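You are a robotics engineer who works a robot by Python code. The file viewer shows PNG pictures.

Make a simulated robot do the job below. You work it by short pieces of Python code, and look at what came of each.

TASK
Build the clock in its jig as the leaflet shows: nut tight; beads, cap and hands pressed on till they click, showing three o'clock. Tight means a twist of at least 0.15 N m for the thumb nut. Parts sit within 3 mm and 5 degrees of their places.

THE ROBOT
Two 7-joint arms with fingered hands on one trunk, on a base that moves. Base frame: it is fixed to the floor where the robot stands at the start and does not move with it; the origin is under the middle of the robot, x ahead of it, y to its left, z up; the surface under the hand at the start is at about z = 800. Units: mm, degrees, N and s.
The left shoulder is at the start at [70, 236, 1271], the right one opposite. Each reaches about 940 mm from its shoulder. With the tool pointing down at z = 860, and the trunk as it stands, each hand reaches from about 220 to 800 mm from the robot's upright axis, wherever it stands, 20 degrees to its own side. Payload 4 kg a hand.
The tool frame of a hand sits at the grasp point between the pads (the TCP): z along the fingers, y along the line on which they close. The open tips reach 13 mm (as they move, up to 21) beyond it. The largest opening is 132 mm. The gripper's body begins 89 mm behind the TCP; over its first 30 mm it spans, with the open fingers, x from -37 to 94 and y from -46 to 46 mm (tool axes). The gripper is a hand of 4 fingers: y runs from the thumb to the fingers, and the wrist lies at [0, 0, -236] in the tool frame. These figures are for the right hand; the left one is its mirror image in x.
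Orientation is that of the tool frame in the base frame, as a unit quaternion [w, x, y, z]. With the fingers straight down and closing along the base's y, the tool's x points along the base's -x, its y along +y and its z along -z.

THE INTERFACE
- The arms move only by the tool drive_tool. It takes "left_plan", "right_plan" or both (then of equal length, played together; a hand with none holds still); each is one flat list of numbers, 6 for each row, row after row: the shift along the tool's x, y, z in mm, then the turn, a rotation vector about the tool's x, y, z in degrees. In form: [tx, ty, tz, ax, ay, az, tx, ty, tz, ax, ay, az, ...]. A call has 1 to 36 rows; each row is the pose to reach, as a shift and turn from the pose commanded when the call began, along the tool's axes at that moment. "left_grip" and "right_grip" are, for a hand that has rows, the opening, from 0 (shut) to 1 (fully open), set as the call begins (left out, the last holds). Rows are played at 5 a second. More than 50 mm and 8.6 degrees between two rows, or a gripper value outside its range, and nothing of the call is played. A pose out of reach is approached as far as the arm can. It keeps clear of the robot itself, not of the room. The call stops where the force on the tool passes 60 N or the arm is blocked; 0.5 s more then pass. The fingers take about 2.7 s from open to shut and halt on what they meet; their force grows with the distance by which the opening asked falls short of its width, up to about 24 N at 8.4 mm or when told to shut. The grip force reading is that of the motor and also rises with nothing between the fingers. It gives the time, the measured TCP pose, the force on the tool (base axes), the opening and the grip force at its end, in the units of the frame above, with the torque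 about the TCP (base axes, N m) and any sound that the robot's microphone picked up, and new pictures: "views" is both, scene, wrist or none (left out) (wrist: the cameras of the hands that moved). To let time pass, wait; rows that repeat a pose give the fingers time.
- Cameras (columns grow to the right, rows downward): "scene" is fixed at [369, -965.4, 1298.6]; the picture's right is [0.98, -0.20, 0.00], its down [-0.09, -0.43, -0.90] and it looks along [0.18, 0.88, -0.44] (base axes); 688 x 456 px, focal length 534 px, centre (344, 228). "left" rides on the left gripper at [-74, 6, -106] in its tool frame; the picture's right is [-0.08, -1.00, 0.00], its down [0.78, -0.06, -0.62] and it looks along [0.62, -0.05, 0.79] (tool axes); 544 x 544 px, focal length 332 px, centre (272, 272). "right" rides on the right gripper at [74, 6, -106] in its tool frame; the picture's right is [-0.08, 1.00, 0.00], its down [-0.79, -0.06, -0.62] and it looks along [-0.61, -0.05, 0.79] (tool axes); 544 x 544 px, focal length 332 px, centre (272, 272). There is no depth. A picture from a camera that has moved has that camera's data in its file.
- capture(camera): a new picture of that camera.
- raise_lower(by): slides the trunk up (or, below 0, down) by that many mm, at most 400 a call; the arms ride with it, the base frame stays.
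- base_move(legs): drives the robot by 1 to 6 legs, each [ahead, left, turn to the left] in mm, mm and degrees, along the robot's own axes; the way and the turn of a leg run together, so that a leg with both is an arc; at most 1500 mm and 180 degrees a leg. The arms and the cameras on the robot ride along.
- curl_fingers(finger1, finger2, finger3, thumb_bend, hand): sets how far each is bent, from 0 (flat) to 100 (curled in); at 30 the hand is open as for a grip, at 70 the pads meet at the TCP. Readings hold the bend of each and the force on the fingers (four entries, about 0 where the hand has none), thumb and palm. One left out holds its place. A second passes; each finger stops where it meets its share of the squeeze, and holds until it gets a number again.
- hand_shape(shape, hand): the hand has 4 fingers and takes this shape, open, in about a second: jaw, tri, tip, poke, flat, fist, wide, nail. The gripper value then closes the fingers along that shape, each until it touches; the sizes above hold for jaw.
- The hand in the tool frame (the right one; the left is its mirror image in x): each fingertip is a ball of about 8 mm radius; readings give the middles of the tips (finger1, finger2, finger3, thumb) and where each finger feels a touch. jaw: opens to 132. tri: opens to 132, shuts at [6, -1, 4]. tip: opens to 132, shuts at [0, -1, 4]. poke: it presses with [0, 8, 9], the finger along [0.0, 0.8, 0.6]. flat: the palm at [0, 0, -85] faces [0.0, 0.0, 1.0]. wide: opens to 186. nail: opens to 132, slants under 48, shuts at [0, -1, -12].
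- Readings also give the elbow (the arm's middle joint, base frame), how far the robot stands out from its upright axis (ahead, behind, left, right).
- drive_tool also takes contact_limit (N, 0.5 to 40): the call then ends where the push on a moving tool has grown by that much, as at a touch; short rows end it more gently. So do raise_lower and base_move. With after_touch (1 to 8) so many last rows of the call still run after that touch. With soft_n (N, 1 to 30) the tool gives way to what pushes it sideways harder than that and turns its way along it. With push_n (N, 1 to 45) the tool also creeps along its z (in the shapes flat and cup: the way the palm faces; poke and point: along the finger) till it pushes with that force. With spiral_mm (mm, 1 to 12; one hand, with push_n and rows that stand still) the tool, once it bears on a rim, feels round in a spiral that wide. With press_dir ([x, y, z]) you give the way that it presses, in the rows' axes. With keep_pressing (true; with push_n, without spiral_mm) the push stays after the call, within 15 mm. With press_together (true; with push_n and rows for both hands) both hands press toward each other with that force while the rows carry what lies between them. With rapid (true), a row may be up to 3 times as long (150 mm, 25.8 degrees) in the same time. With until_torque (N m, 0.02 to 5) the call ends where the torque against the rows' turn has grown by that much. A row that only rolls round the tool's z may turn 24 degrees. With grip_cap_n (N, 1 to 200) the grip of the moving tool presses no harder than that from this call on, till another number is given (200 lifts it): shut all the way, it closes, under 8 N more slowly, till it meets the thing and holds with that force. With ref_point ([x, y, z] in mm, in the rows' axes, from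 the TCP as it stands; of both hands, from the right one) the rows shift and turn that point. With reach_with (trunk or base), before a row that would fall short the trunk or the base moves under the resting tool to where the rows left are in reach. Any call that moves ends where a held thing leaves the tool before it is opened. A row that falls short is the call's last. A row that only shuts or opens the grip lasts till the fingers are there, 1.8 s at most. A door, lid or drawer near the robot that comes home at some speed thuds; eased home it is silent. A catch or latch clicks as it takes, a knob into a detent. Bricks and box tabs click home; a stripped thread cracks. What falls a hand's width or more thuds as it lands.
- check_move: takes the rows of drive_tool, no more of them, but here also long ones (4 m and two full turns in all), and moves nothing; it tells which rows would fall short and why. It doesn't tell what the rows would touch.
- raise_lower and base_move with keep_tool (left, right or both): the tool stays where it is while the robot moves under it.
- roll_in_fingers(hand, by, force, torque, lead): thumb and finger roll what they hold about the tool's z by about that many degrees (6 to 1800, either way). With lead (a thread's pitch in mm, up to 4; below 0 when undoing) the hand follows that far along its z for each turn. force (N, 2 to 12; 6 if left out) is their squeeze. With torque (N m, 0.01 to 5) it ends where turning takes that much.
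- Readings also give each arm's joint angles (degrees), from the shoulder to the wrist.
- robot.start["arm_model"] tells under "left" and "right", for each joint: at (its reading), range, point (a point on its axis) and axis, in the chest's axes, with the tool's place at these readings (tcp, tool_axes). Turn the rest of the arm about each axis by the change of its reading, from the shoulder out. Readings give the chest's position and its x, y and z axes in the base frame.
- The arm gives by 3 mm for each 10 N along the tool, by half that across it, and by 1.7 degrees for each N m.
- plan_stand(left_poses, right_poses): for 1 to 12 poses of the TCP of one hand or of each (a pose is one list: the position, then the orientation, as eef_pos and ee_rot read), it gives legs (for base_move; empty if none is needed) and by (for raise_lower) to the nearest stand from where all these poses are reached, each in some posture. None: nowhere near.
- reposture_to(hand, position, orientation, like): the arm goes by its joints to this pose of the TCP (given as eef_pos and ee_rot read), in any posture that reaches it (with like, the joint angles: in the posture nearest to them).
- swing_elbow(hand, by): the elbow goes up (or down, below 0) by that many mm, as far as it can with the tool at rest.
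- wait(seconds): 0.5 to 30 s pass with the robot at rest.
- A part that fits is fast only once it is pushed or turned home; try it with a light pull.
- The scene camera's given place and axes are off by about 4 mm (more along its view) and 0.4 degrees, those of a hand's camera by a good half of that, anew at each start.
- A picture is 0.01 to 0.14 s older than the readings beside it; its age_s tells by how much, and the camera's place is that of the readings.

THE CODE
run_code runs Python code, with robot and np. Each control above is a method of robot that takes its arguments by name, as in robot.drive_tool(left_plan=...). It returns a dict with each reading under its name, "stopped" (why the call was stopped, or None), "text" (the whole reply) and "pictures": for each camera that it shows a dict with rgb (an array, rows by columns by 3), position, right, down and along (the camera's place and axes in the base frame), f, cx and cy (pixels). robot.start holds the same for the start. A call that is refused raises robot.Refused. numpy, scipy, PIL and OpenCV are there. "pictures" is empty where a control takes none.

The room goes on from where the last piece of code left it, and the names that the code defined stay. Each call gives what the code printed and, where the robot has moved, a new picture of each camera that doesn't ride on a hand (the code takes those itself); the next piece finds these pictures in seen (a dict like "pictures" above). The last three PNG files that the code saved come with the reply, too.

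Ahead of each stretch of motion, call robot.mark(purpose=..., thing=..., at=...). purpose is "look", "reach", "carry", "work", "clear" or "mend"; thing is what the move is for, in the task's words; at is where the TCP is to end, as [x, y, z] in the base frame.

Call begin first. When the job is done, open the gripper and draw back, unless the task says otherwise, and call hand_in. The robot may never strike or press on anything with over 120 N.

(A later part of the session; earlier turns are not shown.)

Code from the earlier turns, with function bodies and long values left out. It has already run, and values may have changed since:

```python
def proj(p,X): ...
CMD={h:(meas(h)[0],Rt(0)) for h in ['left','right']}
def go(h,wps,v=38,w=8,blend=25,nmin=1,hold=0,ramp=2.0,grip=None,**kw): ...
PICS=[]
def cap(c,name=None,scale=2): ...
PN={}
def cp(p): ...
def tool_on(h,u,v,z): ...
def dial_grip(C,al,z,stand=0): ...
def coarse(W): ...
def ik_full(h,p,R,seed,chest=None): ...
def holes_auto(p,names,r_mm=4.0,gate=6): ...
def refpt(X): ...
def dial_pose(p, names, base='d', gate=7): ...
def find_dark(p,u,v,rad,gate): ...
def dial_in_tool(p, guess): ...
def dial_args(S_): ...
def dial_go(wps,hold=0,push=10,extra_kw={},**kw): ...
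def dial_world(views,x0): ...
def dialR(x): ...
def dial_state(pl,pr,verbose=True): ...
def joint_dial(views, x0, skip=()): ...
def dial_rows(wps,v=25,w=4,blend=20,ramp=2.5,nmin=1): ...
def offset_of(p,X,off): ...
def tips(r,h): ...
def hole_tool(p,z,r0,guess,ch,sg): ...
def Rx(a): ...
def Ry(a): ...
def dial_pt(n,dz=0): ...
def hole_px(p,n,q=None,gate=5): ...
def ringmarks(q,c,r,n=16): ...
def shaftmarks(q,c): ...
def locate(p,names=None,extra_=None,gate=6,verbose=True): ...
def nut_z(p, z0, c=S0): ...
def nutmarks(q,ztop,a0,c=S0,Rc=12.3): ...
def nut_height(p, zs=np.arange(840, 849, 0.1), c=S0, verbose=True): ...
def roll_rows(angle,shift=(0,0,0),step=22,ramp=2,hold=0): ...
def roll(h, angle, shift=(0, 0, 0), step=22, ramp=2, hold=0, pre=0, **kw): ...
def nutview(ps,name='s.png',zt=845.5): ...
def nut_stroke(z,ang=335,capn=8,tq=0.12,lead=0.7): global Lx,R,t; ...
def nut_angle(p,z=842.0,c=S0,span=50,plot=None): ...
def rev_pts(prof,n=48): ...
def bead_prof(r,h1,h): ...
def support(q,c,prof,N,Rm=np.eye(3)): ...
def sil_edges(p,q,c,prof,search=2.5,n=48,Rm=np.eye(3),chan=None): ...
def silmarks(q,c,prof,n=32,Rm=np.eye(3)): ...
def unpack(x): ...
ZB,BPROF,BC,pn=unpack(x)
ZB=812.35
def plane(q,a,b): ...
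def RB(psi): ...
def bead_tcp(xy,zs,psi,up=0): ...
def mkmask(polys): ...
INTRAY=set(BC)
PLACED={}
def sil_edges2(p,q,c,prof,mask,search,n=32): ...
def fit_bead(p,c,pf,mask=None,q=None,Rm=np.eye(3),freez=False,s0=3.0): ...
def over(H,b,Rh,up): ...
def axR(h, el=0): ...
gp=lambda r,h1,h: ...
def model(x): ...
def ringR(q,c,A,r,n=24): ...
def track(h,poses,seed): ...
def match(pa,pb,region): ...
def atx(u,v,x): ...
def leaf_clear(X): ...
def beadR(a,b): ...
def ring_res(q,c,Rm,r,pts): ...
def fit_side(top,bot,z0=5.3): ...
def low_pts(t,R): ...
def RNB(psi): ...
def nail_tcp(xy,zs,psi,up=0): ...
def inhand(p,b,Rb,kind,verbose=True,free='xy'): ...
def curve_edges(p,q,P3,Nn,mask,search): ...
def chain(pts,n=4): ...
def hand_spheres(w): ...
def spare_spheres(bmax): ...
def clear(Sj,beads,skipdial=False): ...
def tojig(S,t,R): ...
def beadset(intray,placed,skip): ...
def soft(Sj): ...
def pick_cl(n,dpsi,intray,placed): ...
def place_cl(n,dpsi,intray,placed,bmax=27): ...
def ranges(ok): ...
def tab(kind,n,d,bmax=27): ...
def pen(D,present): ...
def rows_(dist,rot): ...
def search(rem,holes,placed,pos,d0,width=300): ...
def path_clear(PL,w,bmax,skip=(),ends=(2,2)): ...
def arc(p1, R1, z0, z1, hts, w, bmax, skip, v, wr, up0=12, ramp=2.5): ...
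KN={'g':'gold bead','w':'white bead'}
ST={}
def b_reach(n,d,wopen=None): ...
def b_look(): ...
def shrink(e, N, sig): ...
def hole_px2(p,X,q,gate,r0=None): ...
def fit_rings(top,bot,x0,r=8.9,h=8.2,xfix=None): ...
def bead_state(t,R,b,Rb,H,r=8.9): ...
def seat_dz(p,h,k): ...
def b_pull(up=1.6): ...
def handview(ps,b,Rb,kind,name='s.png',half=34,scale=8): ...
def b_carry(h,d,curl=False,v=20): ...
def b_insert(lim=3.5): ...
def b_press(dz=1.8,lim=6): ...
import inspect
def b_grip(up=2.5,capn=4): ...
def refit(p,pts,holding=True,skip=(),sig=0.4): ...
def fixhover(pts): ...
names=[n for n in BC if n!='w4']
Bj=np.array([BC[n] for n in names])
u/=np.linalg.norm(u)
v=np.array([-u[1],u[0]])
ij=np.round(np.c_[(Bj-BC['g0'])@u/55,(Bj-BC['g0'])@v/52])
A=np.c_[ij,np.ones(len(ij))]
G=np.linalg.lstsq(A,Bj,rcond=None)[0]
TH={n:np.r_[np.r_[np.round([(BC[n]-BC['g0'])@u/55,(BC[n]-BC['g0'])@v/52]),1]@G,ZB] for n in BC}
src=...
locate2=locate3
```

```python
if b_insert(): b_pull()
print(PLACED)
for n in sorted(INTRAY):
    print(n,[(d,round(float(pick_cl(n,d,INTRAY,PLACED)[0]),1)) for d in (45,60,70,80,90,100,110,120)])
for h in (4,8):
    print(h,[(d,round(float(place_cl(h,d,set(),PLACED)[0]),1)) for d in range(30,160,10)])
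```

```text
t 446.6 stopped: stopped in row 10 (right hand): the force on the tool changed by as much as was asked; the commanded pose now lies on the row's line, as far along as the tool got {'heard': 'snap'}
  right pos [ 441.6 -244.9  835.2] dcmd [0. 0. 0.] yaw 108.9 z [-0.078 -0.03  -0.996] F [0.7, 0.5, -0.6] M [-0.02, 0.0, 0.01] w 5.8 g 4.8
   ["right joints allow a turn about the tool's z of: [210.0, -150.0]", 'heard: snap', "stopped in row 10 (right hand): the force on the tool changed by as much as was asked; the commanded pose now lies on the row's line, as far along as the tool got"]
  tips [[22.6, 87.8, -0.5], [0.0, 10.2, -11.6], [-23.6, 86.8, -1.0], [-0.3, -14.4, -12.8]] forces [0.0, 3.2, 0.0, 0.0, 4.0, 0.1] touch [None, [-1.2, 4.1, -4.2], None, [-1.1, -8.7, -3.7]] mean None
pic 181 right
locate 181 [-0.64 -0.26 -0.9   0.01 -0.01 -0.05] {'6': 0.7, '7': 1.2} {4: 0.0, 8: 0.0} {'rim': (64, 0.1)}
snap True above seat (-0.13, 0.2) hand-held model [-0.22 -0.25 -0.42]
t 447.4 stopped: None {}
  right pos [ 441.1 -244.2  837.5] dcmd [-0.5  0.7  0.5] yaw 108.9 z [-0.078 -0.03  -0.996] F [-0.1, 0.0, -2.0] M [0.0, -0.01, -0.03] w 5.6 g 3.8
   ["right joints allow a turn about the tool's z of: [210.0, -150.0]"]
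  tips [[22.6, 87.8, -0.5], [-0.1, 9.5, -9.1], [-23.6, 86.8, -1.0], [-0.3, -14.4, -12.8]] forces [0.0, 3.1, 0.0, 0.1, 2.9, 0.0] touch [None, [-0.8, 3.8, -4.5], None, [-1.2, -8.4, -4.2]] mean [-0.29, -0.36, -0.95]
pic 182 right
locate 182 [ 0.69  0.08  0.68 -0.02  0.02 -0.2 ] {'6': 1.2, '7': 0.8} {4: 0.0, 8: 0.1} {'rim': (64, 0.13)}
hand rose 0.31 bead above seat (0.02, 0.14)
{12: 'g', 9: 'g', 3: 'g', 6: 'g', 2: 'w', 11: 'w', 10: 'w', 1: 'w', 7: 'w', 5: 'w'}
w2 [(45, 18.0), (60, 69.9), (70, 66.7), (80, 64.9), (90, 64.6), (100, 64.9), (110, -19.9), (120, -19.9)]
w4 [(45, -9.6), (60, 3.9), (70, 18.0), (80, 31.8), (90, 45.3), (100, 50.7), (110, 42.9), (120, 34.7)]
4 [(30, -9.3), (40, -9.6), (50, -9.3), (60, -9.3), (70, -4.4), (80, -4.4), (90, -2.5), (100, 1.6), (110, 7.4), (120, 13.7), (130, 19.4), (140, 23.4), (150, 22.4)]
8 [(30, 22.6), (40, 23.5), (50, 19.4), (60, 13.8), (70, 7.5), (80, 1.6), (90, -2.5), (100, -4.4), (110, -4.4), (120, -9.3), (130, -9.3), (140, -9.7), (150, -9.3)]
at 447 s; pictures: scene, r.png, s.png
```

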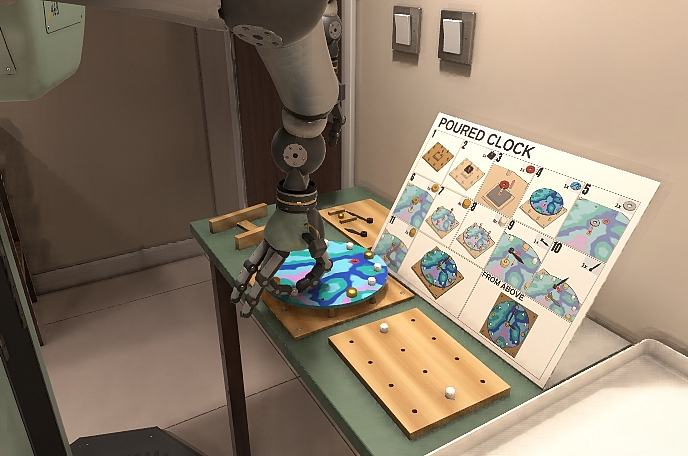

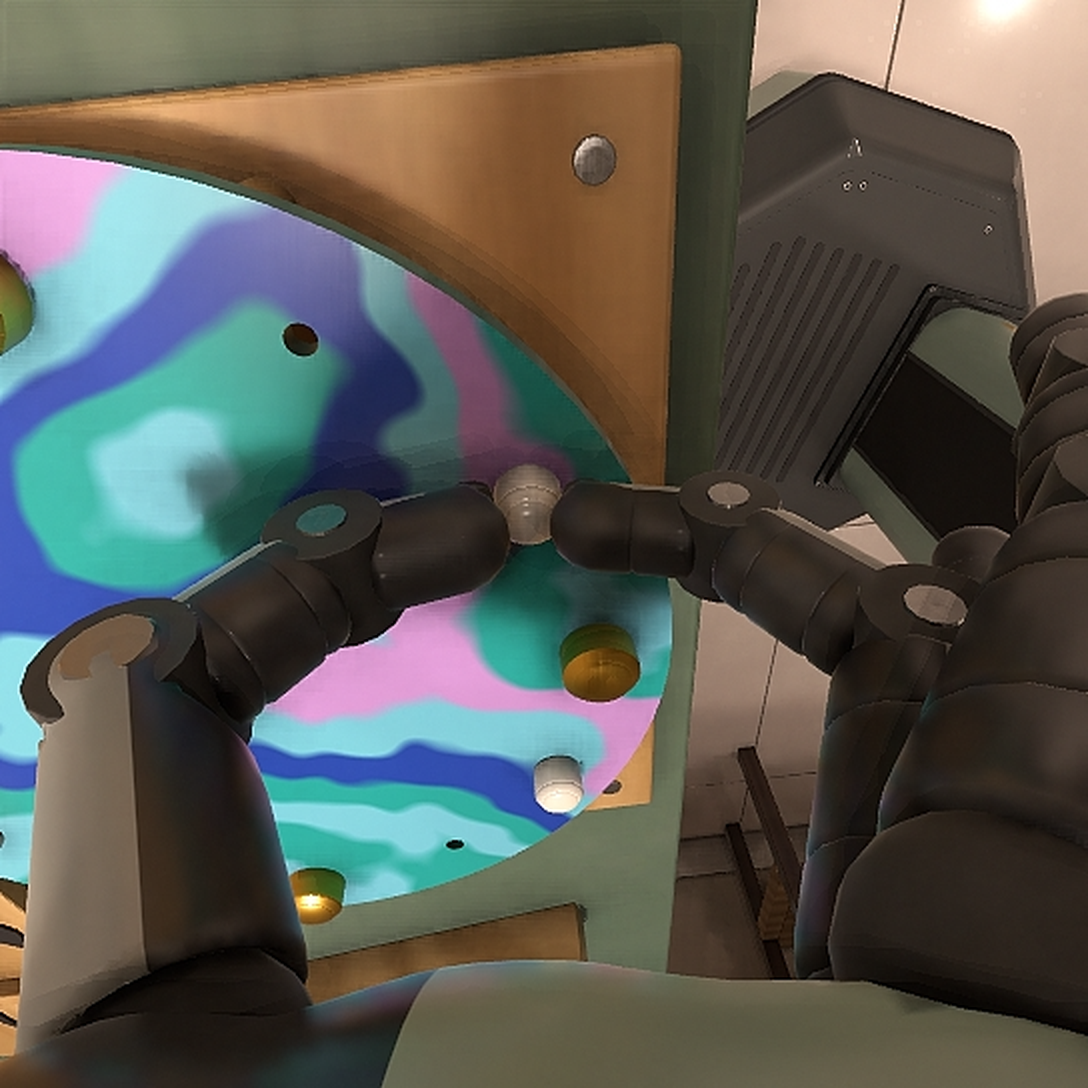

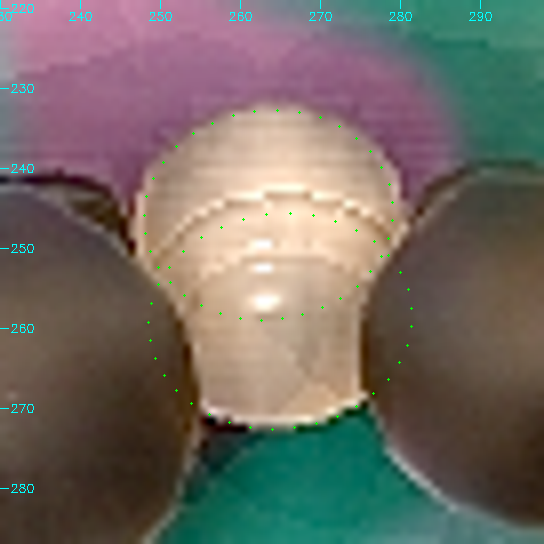

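```python
b_reach('w2',90,wopen=22)
b_grip(up=3.7,capn=4)
```

```text
arc: height 22 clear (21.2, 'dial', 3) rows 14
t 451.9 stopped: None {}
  right pos [ 611.3 -484.5  828.3] dcmd [ 0.7 -0.1  2. ] yaw 109.0 z [-0.078 -0.03  -0.996] F [-0.6, 0.5, 0.4] M [-0.04, -0.03, 0.01] w 20.6 g 0.1
   ["right joints allow a turn about the tool's z of: [270.0, -100.0]"]
pic 183 right
locate 183 [-0.08  0.21  0.09  0.01 -0.01 -0.01] {'w2': 0.5, 'w4': 0.3} {'g0': 0.0, 'g1': 0.0, 'g2': 0.0, 'g3': 0.0, 'w1': 0.0, 'w3': 0.0, 'w7': 0.0} {}
bead fit [ 0.1  -0.25] 0.33 50
offset [-1.8  0.2 -1.8] w 20.6
t 453.6 stopped: None {}
  right pos [ 611.1 -485.1  813.9] dcmd [ 0.4 -0.5 -0.1] yaw 108.9 z [-0.078 -0.03  -0.996] F [1.0, -1.3, -0.2] M [-0.01, 0.03, -0.01] w 20.6 g 0.1
   ["right joints allow a turn about the tool's z of: [280.0, -100.0]"]
pic 184 right
locate 184 [ 0.61 -0.14  0.31  0.02  0.01 -0.06] {'w2': 0.4, 'w4': 0.3} {'g1': 0.1, 'g2': 0.1, 'g3': 0.0, 'w1': 0.0, 'w3': 0.0, 'w7': 0.0} {}
offset [-0.98 -0.1   0.34] [0.0, 0.0, 0.1, 0.0, 0.0, 0.0]
t 455.2 stopped: None {}
  right pos [ 610.2 -485.   814.8] dcmd [-0.5 -0.4  0.8] yaw 108.9 z [-0.078 -0.03  -0.996] F [-0.8, -0.3, 1.7] M [0.0, 0.0, 0.0] w 5.2 g 4.1
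   ["right joints allow a turn about the tool's z of: [280.0, -100.0]"]
  tips [[22.1, 91.2, -3.4], [-0.1, 9.2, -9.7], [-23.6, 91.1, -3.5], [-0.4, -14.4, -12.1]] forces [0.1, 3.8, 0.1, 0.0, 4.3, 0.1] touch [None, [-1.1, 4.4, -4.0], None, [0.5, -9.1, -4.1]] mean [0.09, 0.19, 0.64]
pic 185 right
locate 185 [ 0.51 -0.45  0.18  0.02  0.01 -0.05] {'w4': 0.3} {'g1': 0.0, 'g2': 0.0, 'g3': 0.1, 'w1': 0.1, 'w3': 0.0, 'w7': 0.0} {}
inhand 185 [-0.63 -2.97  2.29] res 0.23 43 grow 0.14
expected [-0.31 -3.41  2.26]
at 455 s; pictures: scene, r.png, s.png
```

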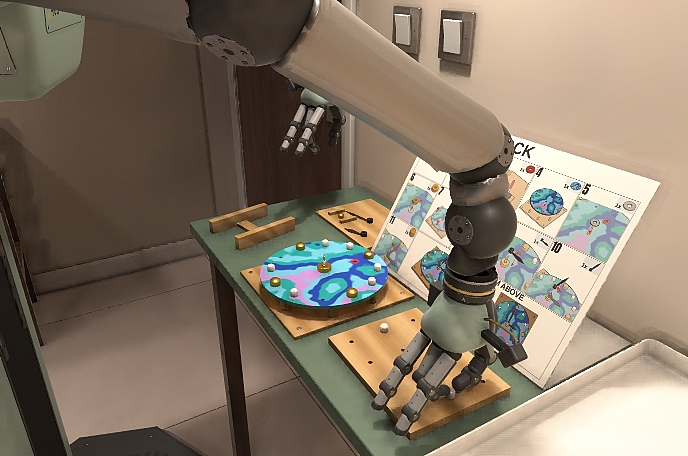

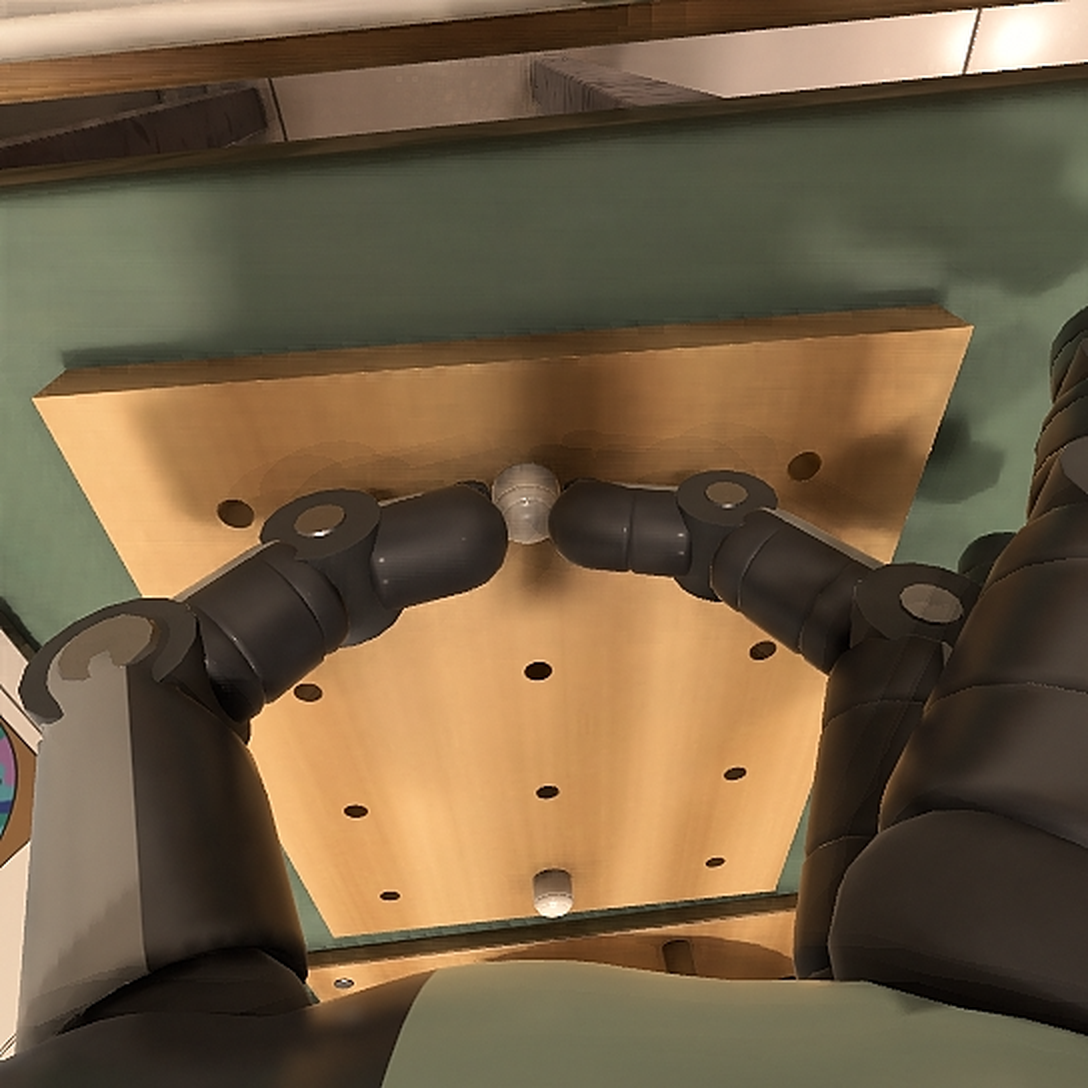

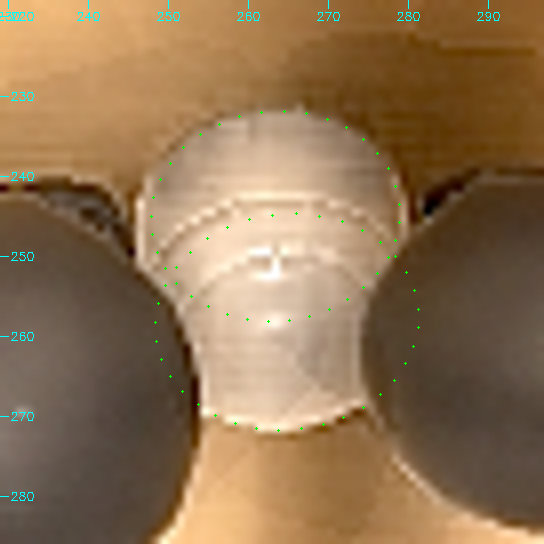

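```python
b_carry(4,118,v=22)
print(proj(cp(PICS[-1]),dial_pt(4)).round(1))
```

```text
arc: height 28 clear (21.9, 3, 12) rows 17
t 459.0 stopped: None {}
  right pos [ 483.1 -266.7  849.3] dcmd [-2.   0.6  1.7] yaw 136.8 z [-0.057 -0.063 -0.996] F [-0.3, 0.1, 0.3] M [0.01, 0.0, -0.01] w 5.1 g 3.7
   ["right joints allow a turn about the tool's z of: [240.0, -110.0]"]
  tips [[23.4, 87.1, -0.9], [-0.1, 9.2, -9.7], [-22.9, 85.6, -1.7], [-0.4, -14.4, -12.1]] forces [0.0, 3.7, 0.1, 0.0, 3.6, 0.0] touch [None, [-0.9, 4.1, -3.9], None, [-0.7, -9.0, -5.0]] mean None
pic 186 right
locate 186 [-0.19  0.7   0.72  0.05 -0.   -0.01] {'3': 0.5, '6': 0.9, '7': 0.6, '5': 0.6} {8: 0.1} {'rim': (62, 0.11)}
inhand 186 [-0.63 -3.2   2.7 ] res 0.12 44 grow 0.5
bead - hole [-2.6  -0.11 11.74]
moved in hand 0.47
[256.1 226.1]
at 459 s; pictures: scene, r.png, s.png
```

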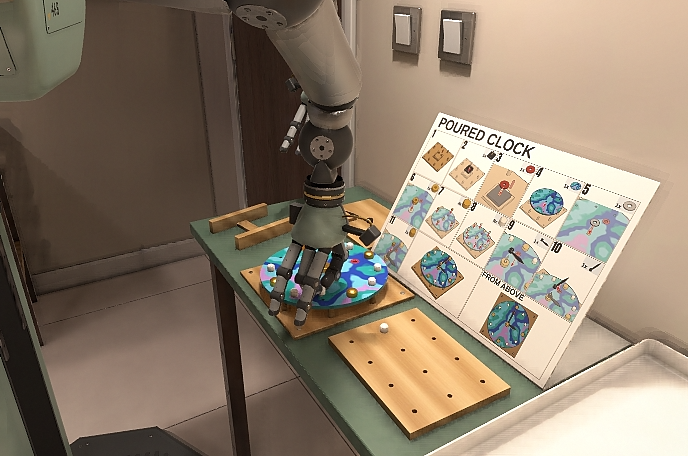

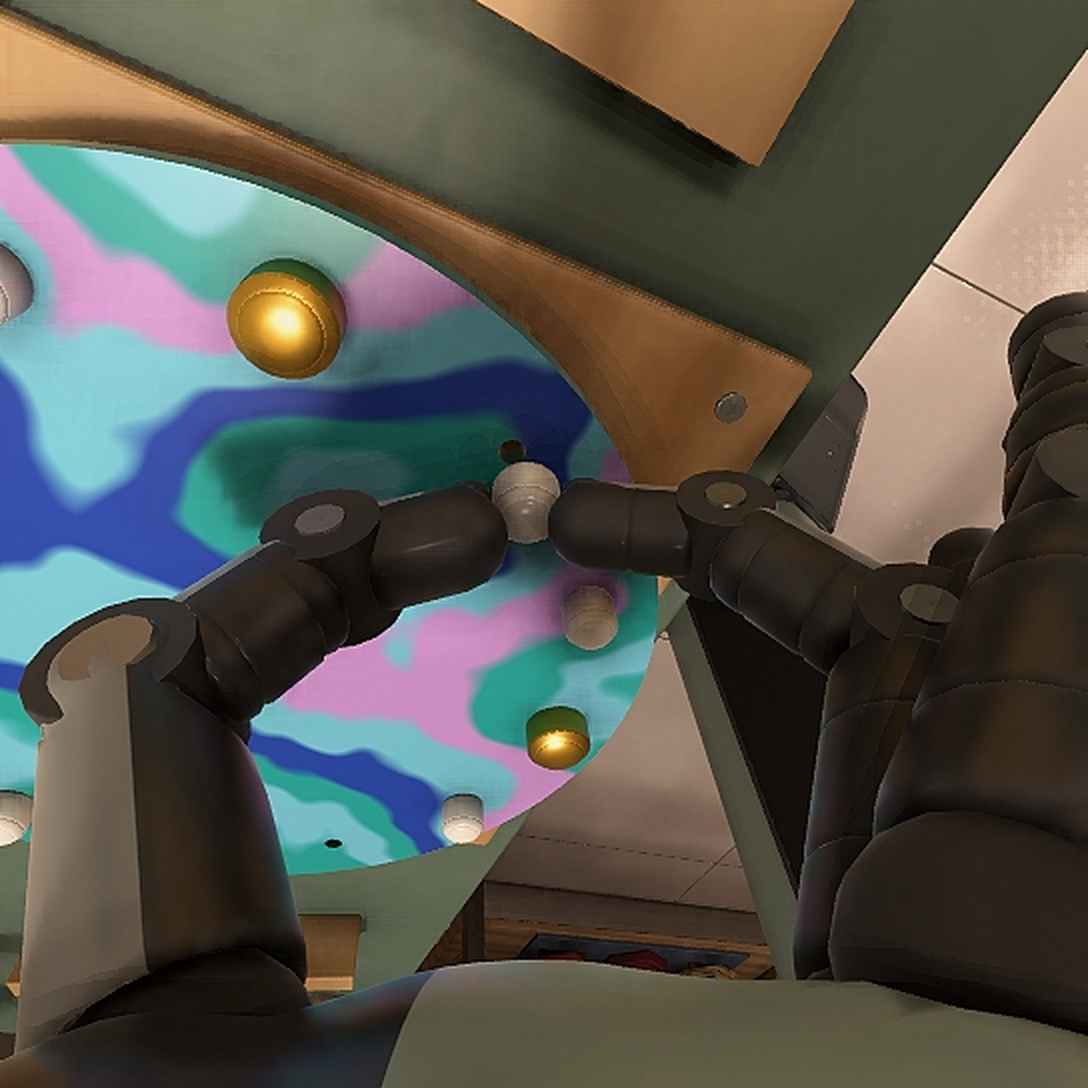

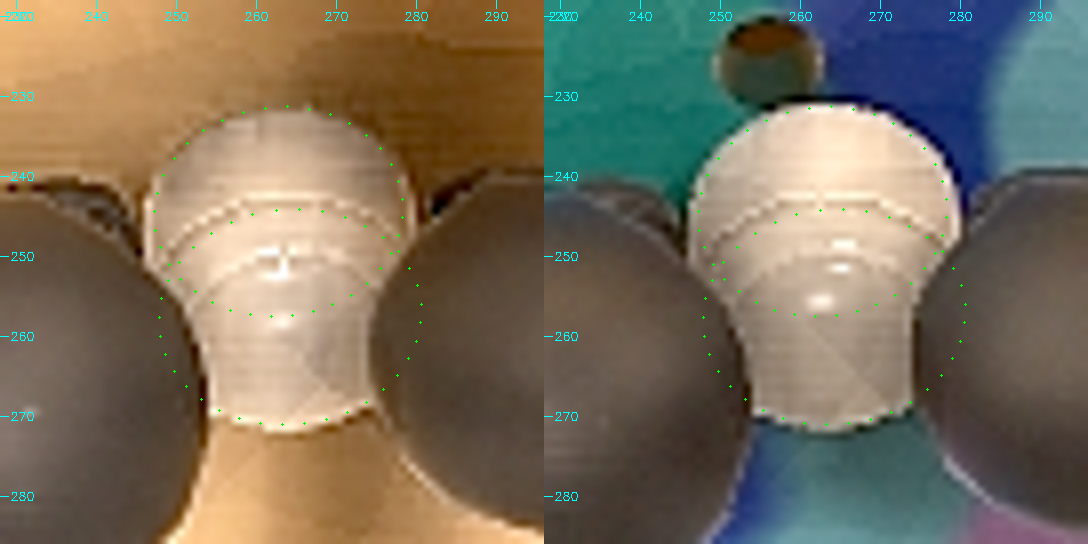

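```python
if b_insert(): b_pull()
print(PLACED)
```

```text
t 461.8 stopped: stopped in row 11 (right hand): the force on the tool changed by as much as was asked; the commanded pose now lies on the row's line, as far along as the tool got {'heard': 'snap'}
  right pos [ 485.9 -267.8  835.8] dcmd [0. 0. 0.] yaw 136.8 z [-0.055 -0.064 -0.996] F [0.9, 0.1, -0.2] M [0.04, -0.04, -0.03] w 5.5 g 3.5
   ["right joints allow a turn about the tool's z of: [240.0, -110.0]", 'heard: snap', "stopped in row 11 (right hand): the force on the tool changed by as much as was asked; the commanded pose now lies on the row's line, as far along as the tool got"]
  tips [[23.4, 87.1, -0.9], [-1.1, 9.6, -10.0], [-22.9, 85.6, -1.7], [-0.4, -14.4, -12.1]] forces [0.1, 3.8, 0.0, 0.0, 4.5, 0.1] touch [None, [-1.2, 4.6, -4.8], None, [0.2, -9.2, -4.0]] mean None
pic 187 right
locate 187 [ 0.07 -0.22  0.67  0.02 -0.02  0.15] {'3': 0.3, '6': 0.8, '7': 0.7, '5': 0.4} {} {'rim': (64, 0.11)}
snap True above seat (-0.28, 0.21) hand-held model [ 0.17  0.08 -0.77]
t 462.4 stopped: None {}
  right pos [ 485.9 -267.8  835.8] dcmd [ 0.   0.  -1.1] yaw 136.8 z [-0.055 -0.064 -0.996] F [0.3, 0.5, 0.7] M [0.02, 0.01, 0.02] w 5.6 g 4.3
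   ["right joints allow a turn about the tool's z of: [240.0, -110.0]"]
  tips [[23.4, 87.1, -0.9], [-1.1, 9.6, -10.0], [-22.9, 85.6, -1.7], [-0.4, -14.4, -12.1]] forces [0.1, 3.7, 0.1, 0.0, 4.6, 0.0] touch [None, [-0.2, 4.1, -4.7], None, [0.1, -8.6, -3.9]] mean [0.26, 0.82, 0.11]
pic 188 right
locate 188 [ 0.04 -0.16  0.68  0.02 -0.02  0.13] {'3': 0.3, '6': 0.8, '7': 0.7, '5': 0.4} {} {'rim': (64, 0.12)}
hand rose 0.03 bead above seat (-0.27, 0.21)
{12: 'g', 9: 'g', 3: 'g', 6: 'g', 2: 'w', 11: 'w', 10: 'w', 1: 'w', 7: 'w', 5: 'w', 4: 'w'}
at 462 s; pictures: scene, r.png, s.png
```

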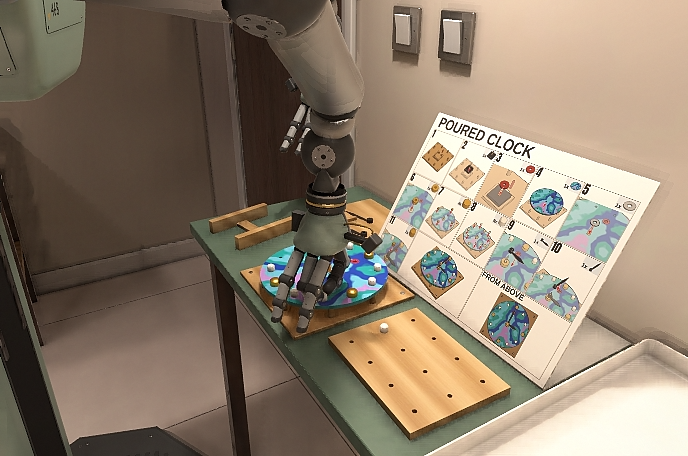

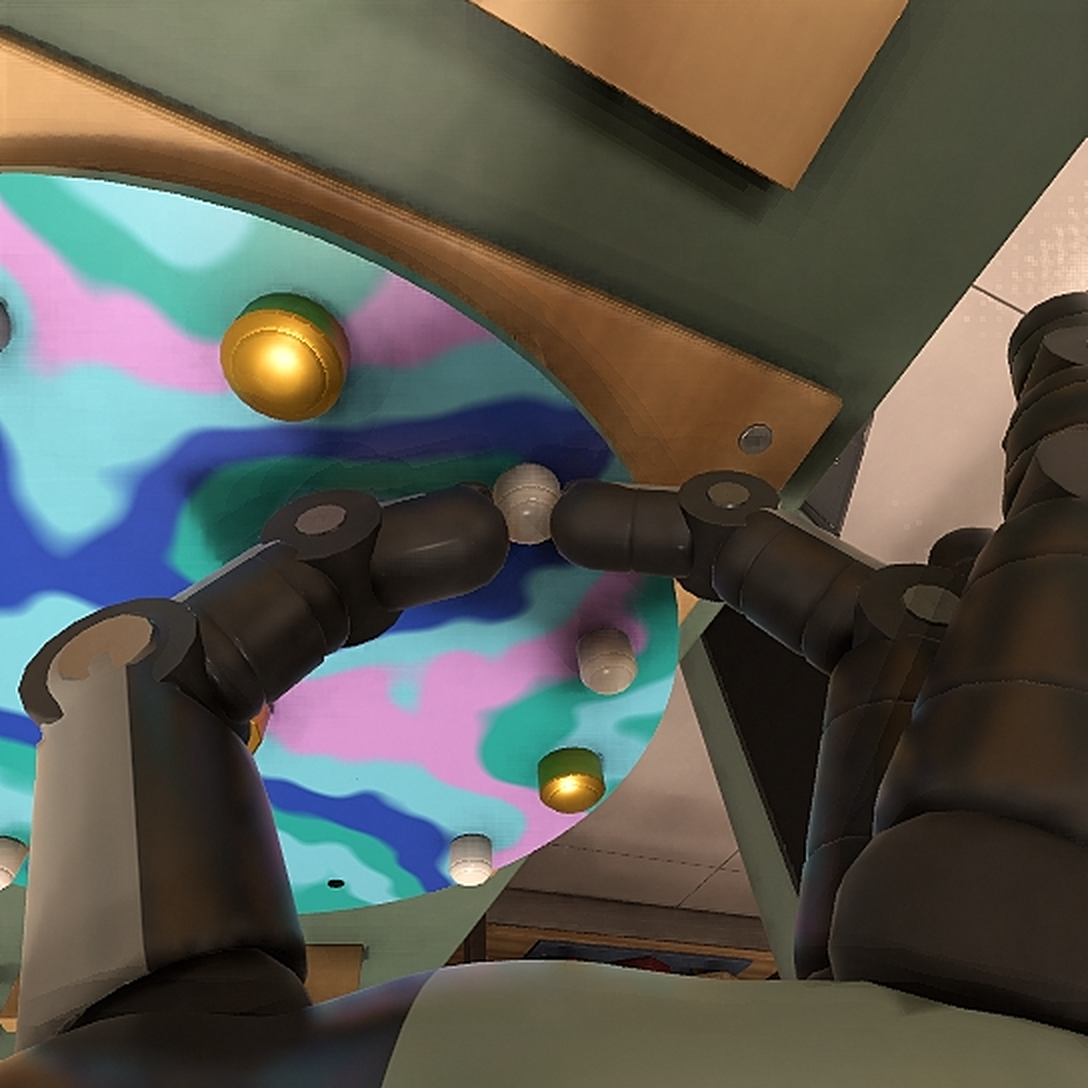

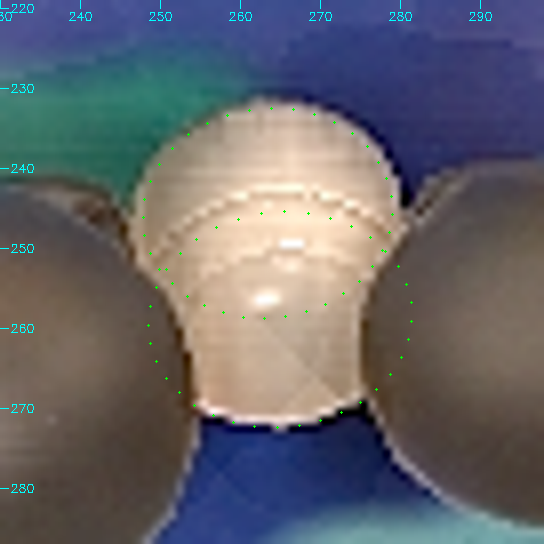

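```python
def b_pull(up=1.8):
    k=ST['n'][0]; h=ST['hole']; p0=CMD['right'][0]; z0=ST['t'][2]; tgt=np.r_[p0[:2],max(z0+up,p0[2]+1.5)]
    robot.mark(purpose='work',thing=KN[k],at=list(map(float,tgt)))
    r=go('right',[(tgt,None)],v=1.5,ramp=0.1,hold=2); tips(r,'right')
    p=cap('right'); t,R=locate2(p,holding=True,tray=False,skip=[h]); dz=seat_dz(p,h,k); print('hand rose',round(t[2]-z0,2),'bead above seat',dz); CMD['right']=(t,CMD['right'][1])
    if abs(dz[0])>0.9: raise RuntimeError('bead came up')
    PLACED[h]=k
b_pull(1.6)
```

```text
t 463.3 stopped: None {}
  right pos [ 485.2 -267.5  838.1] dcmd [ 0.1 -0.1  1.2] yaw 136.8 z [-0.057 -0.061 -0.997] F [0.3, 0.3, -1.4] M [-0.01, 0.01, 0.04] w 5.2 g 3.8
   ["right joints allow a turn about the tool's z of: [240.0, -110.0]"]
  tips [[23.4, 87.1, -0.9], [0.4, 8.5, -9.9], [-22.9, 85.6, -1.7], [-0.4, -14.4, -12.1]] forces [0.0, 3.1, 0.0, 0.0, 3.6, 0.0] touch [None, [-1.0, 3.7, -4.1], None, [-0.2, -8.2, -3.6]] mean [0.42, 0.58, -1.27]
pic 189 right
locate 189 [ 0.23 -0.41  1.13  0.02 -0.02 -0.05] {'3': 0.3, '6': 1.5, '7': 0.8, '5': 0.3} {} {'rim': (61, 0.22)}
hand rose 0.62 bead above seat (-0.13, 0.24)
at 463 s; pictures: scene
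```

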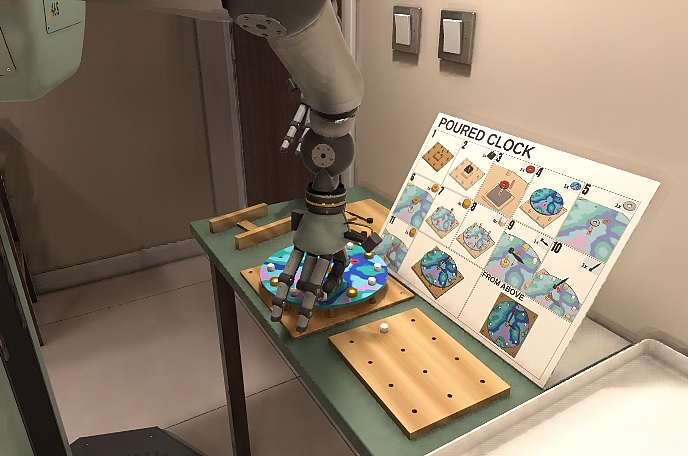

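```python
b_reach('w4',90,wopen=22)
b_grip(up=3.7,capn=4)
```

```text
arc: height 22 clear (10.1, 3, 2) rows 7
t 466.3 stopped: None {}
  right pos [ 567.4 -336.3  828.5] dcmd [2.  0.2 2.2] yaw 108.7 z [-0.082 -0.032 -0.996] F [-0.1, 0.1, -0.3] M [0.01, 0.0, -0.02] w 21.4 g 0.2
   ["right joints allow a turn about the tool's z of: [240.0, -120.0]"]
pic 190 right
locate 190 [ 0.44  0.03 -0.86  0.01  0.03 -0.08] {'w4': 0.8} {'g1': 0.1, 'g3': 0.1, 'w1': 0.1, 'w3': 0.0} {}
bead fit [-0.09  0.27] 0.38 51
offset [-2.3 -0.4 -2.1] w 21.4
t 467.8 stopped: None {}
  right pos [ 564.9 -337.   814.9] dcmd [-0.4 -0.8  0.9] yaw 108.9 z [-0.082 -0.032 -0.996] F [0.2, 0.0, 0.4] M [0.0, -0.02, 0.03] w 21.4 g 0.0
   ["right joints allow a turn about the tool's z of: [240.0, -120.0]"]
pic 191 right
locate 191 [-0.18  0.52  0.19 -0.01  0.01 -0.06] {'w4': 0.2} {'g3': 0.1, 'w1': 0.0, 'w3': 0.0} {}
offset [ 0.64 -0.05 -0.19] [0.0, 0.1, 0.1, 0.0, 0.0, 0.1]
t 470.0 stopped: None {}
  right pos [ 563.5 -336.4  816.2] dcmd [-1.8 -0.2  2.2] yaw 108.9 z [-0.081 -0.031 -0.996] F [-0.3, -0.4, 1.9] M [0.01, -0.02, 0.01] w 5.7 g 4.1
   ["right joints allow a turn about the tool's z of: [240.0, -120.0]"]
  tips [[23.3, 88.3, -0.8], [0.4, 9.9, -10.6], [-22.6, 87.0, -1.5], [0.4, -15.6, -12.1]] forces [0.0, 3.8, 0.0, 0.0, 4.0, 0.0] touch [None, [-0.8, 3.8, -4.0], None, [-0.2, -8.6, -4.5]] mean [0.36, 0.02, 1.12]
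pic 192 right
locate 192 [-0.05  0.38 -0.41  0.    0.01 -0.06] {} {'g3': 0.1, 'w1': 0.0, 'w3': 0.0} {}
inhand 192 [-0.1  -2.43  2.04] res 0.16 43 grow 0.23
expected [-0.02 -3.57  1.94]
at 470 s; pictures: scene, r.png, s.png
```

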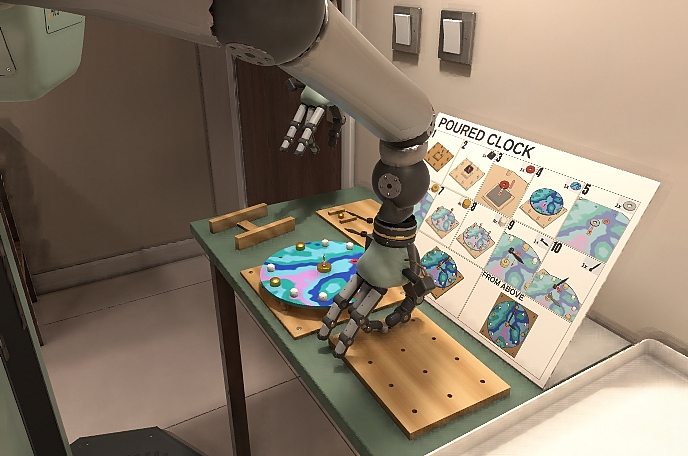

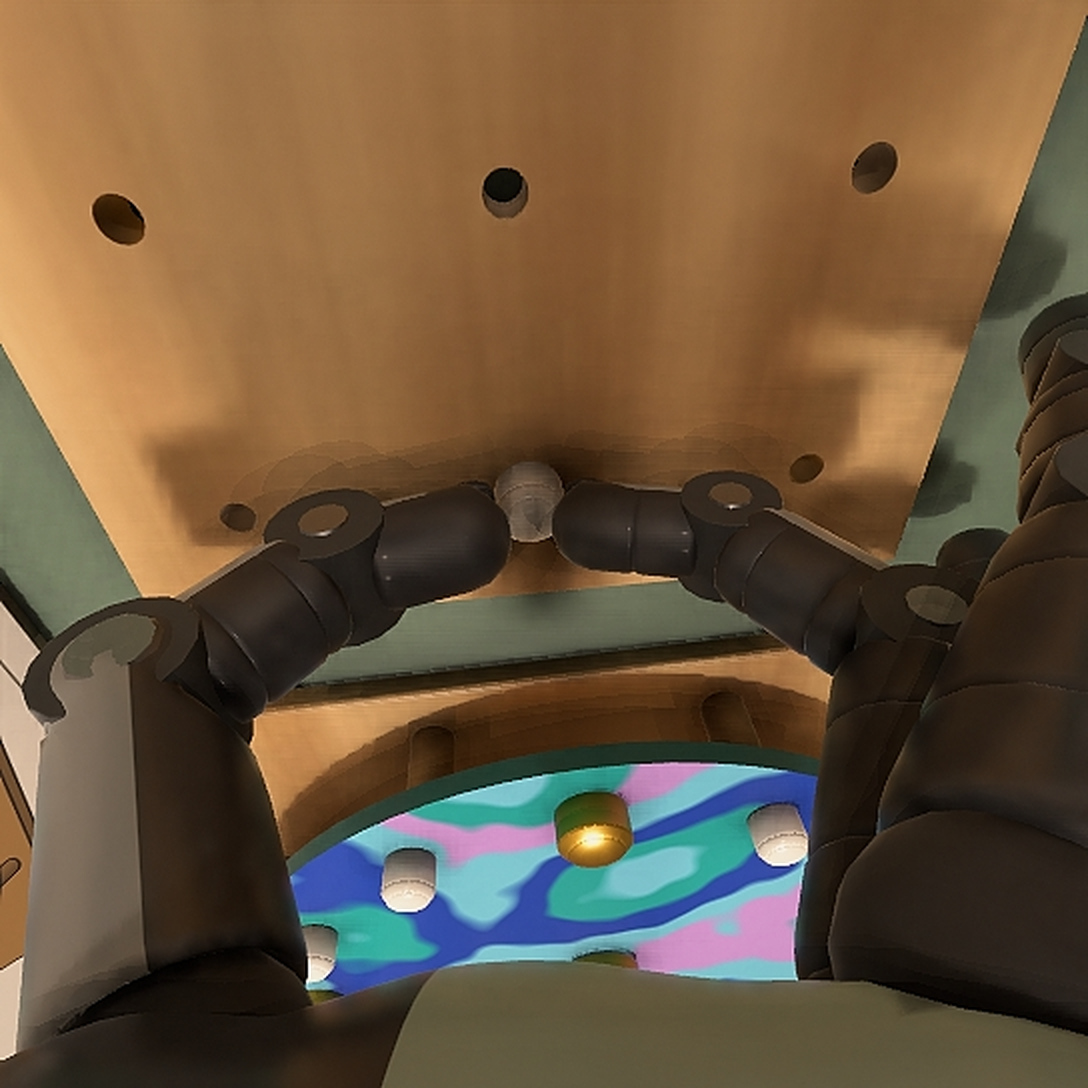

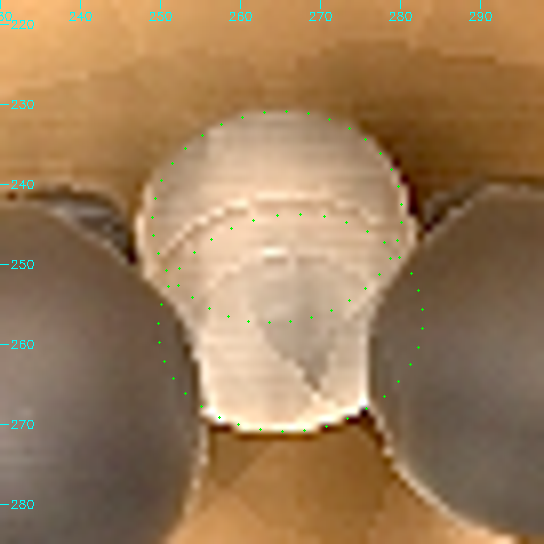

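```python
b_carry(8,62,v=22)
print(proj(cp(PICS[-1]),dial_pt(8)).round(1))
```

```text
arc: height 36 clear (6.8, 'nut', 12) rows 19
t 474.8 stopped: None {}
  right pos [ 433.2 -114.6  847. ] dcmd [ 0.4 -0.8 -0.3] yaw 80.9 z [-0.083  0.005 -0.997] F [0.5, -0.4, -0.4] M [-0.04, 0.02, 0.01] w 5.4 g 3.9
   ["right joints allow a turn about the tool's z of: [170.0, -190.0]"]
  tips [[22.8, 86.2, -0.8], [0.2, 10.7, -10.8], [-23.5, 86.5, -1.6], [0.4, -15.6, -12.1]] forces [0.0, 3.6, 0.1, 0.1, 3.2, 0.0] touch [None, [-0.6, 4.5, -3.8], None, [-0.4, -7.8, -4.8]] mean None
pic 193 right
locate 193 [ 0.77  1.41  0.66 -0.02  0.    0.04] {'7': 0.4} {} {'rim': (42, 0.08)}
inhand 193 [-0.1  -2.69  2.42] res 0.14 44 grow 0.55
bead - hole [-0.03 -1.05 10.46]
moved in hand 0.45
[263.  232.4]
at 475 s; pictures: scene, r.png, s.png
```

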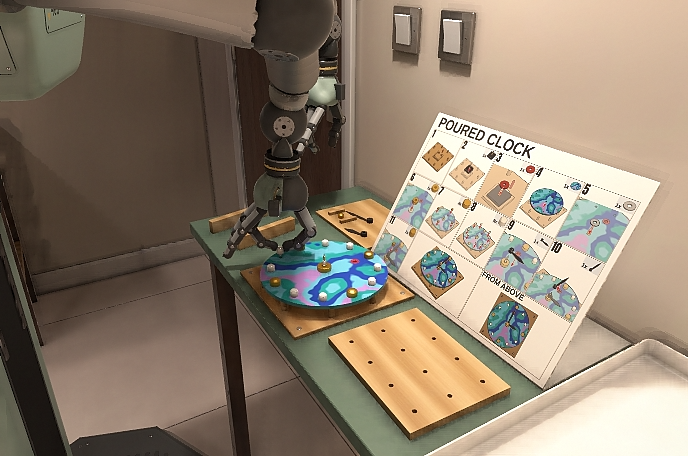

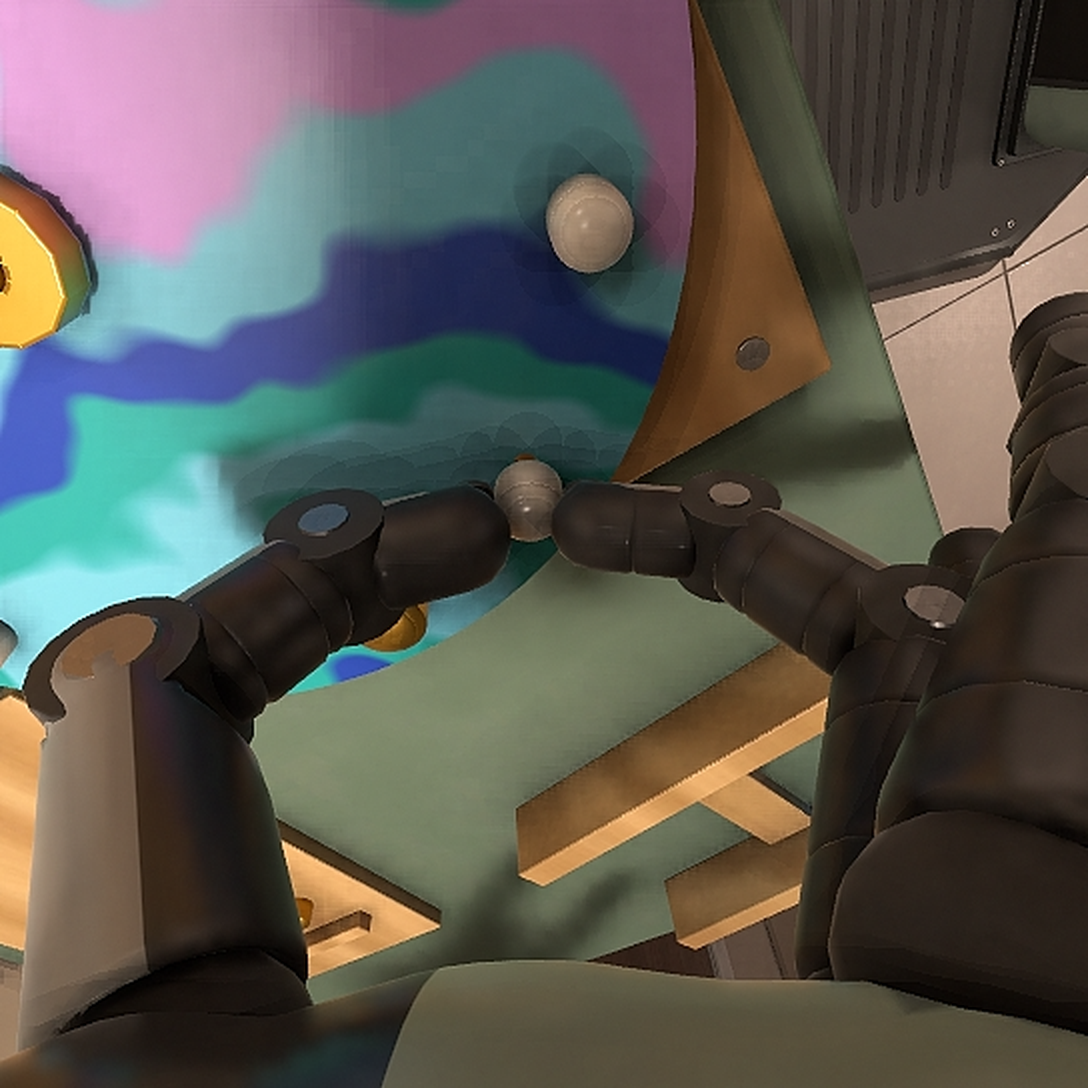

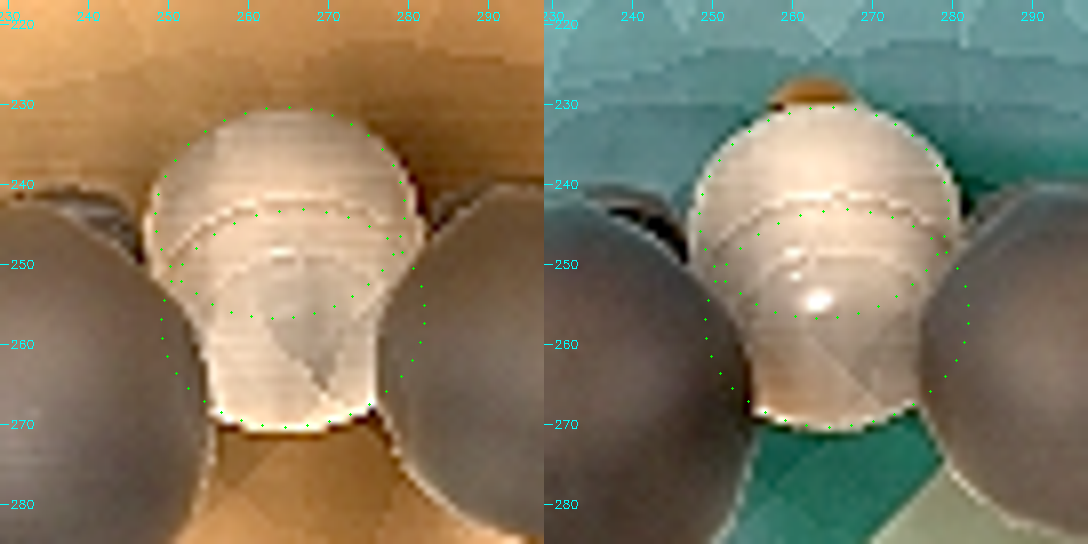

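```python
if b_insert(): b_pull()
print(PLACED)
```

```text
t 477.3 stopped: stopped in row 10 (right hand): the force on the tool changed by as much as was asked; the commanded pose now lies on the row's line, as far along as the tool got {'heard': 'snap'}
  right pos [ 432.  -114.3  836. ] dcmd [0. 0. 0.] yaw 81.0 z [-0.082  0.004 -0.997] F [0.4, 0.1, -0.6] M [0.02, -0.06, 0.03] w 6.0 g 4.1
   ["right joints allow a turn about the tool's z of: [170.0, -190.0]", 'heard: snap', "stopped in row 10 (right hand): the force on the tool changed by as much as was asked; the commanded pose now lies on the row's line, as far along as the tool got"]
  tips [[22.8, 86.2, -0.8], [0.0, 10.7, -11.4], [-23.5, 86.5, -1.6], [0.4, -15.6, -12.1]] forces [0.0, 3.3, 0.0, 0.0, 4.0, 0.0] touch [None, [-1.7, 4.6, -3.6], None, [-0.1, -7.8, -5.8]] mean None
pic 194 right
locate 194 [ 0.12 -0.61  0.21  0.02 -0.01  0.04] {'7': 0.2} {} {'rim': (47, 0.1)}
snap True above seat (-0.15, 0.26) hand-held model [-0.44 -0.08 -0.51]
t 478.1 stopped: None {}
  right pos [ 433.3 -114.4  836.5] dcmd [ 1.3 -0.1 -1. ] yaw 81.0 z [-0.082  0.004 -0.997] F [-0.1, 0.2, -1.7] M [-0.02, -0.01, 0.0] w 5.8 g 4.2
   ["right joints allow a turn about the tool's z of: [170.0, -190.0]"]
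  tips [[22.8, 86.2, -0.8], [0.0, 10.7, -11.4], [-23.5, 86.5, -1.6], [0.4, -15.6, -12.1]] forces [0.0, 3.1, 0.0, 0.1, 2.7, 0.0] touch [None, [-0.6, 4.2, -3.6], None, [0.1, -7.6, -3.6]] mean [-0.55, 0.66, -1.46]
pic 195 right
locate 195 [0.9  0.13 0.36 0.   0.   0.04] {'7': 0.4} {} {'rim': (47, 0.11)}
hand rose 0.78 bead above seat (0.14, 0.35)
{12: 'g', 9: 'g', 3: 'g', 6: 'g', 2: 'w', 11: 'w', 10: 'w', 1: 'w', 7: 'w', 5: 'w', 4: 'w', 8: 'w'}
at 478 s; pictures: scene, r.png, s.png
```

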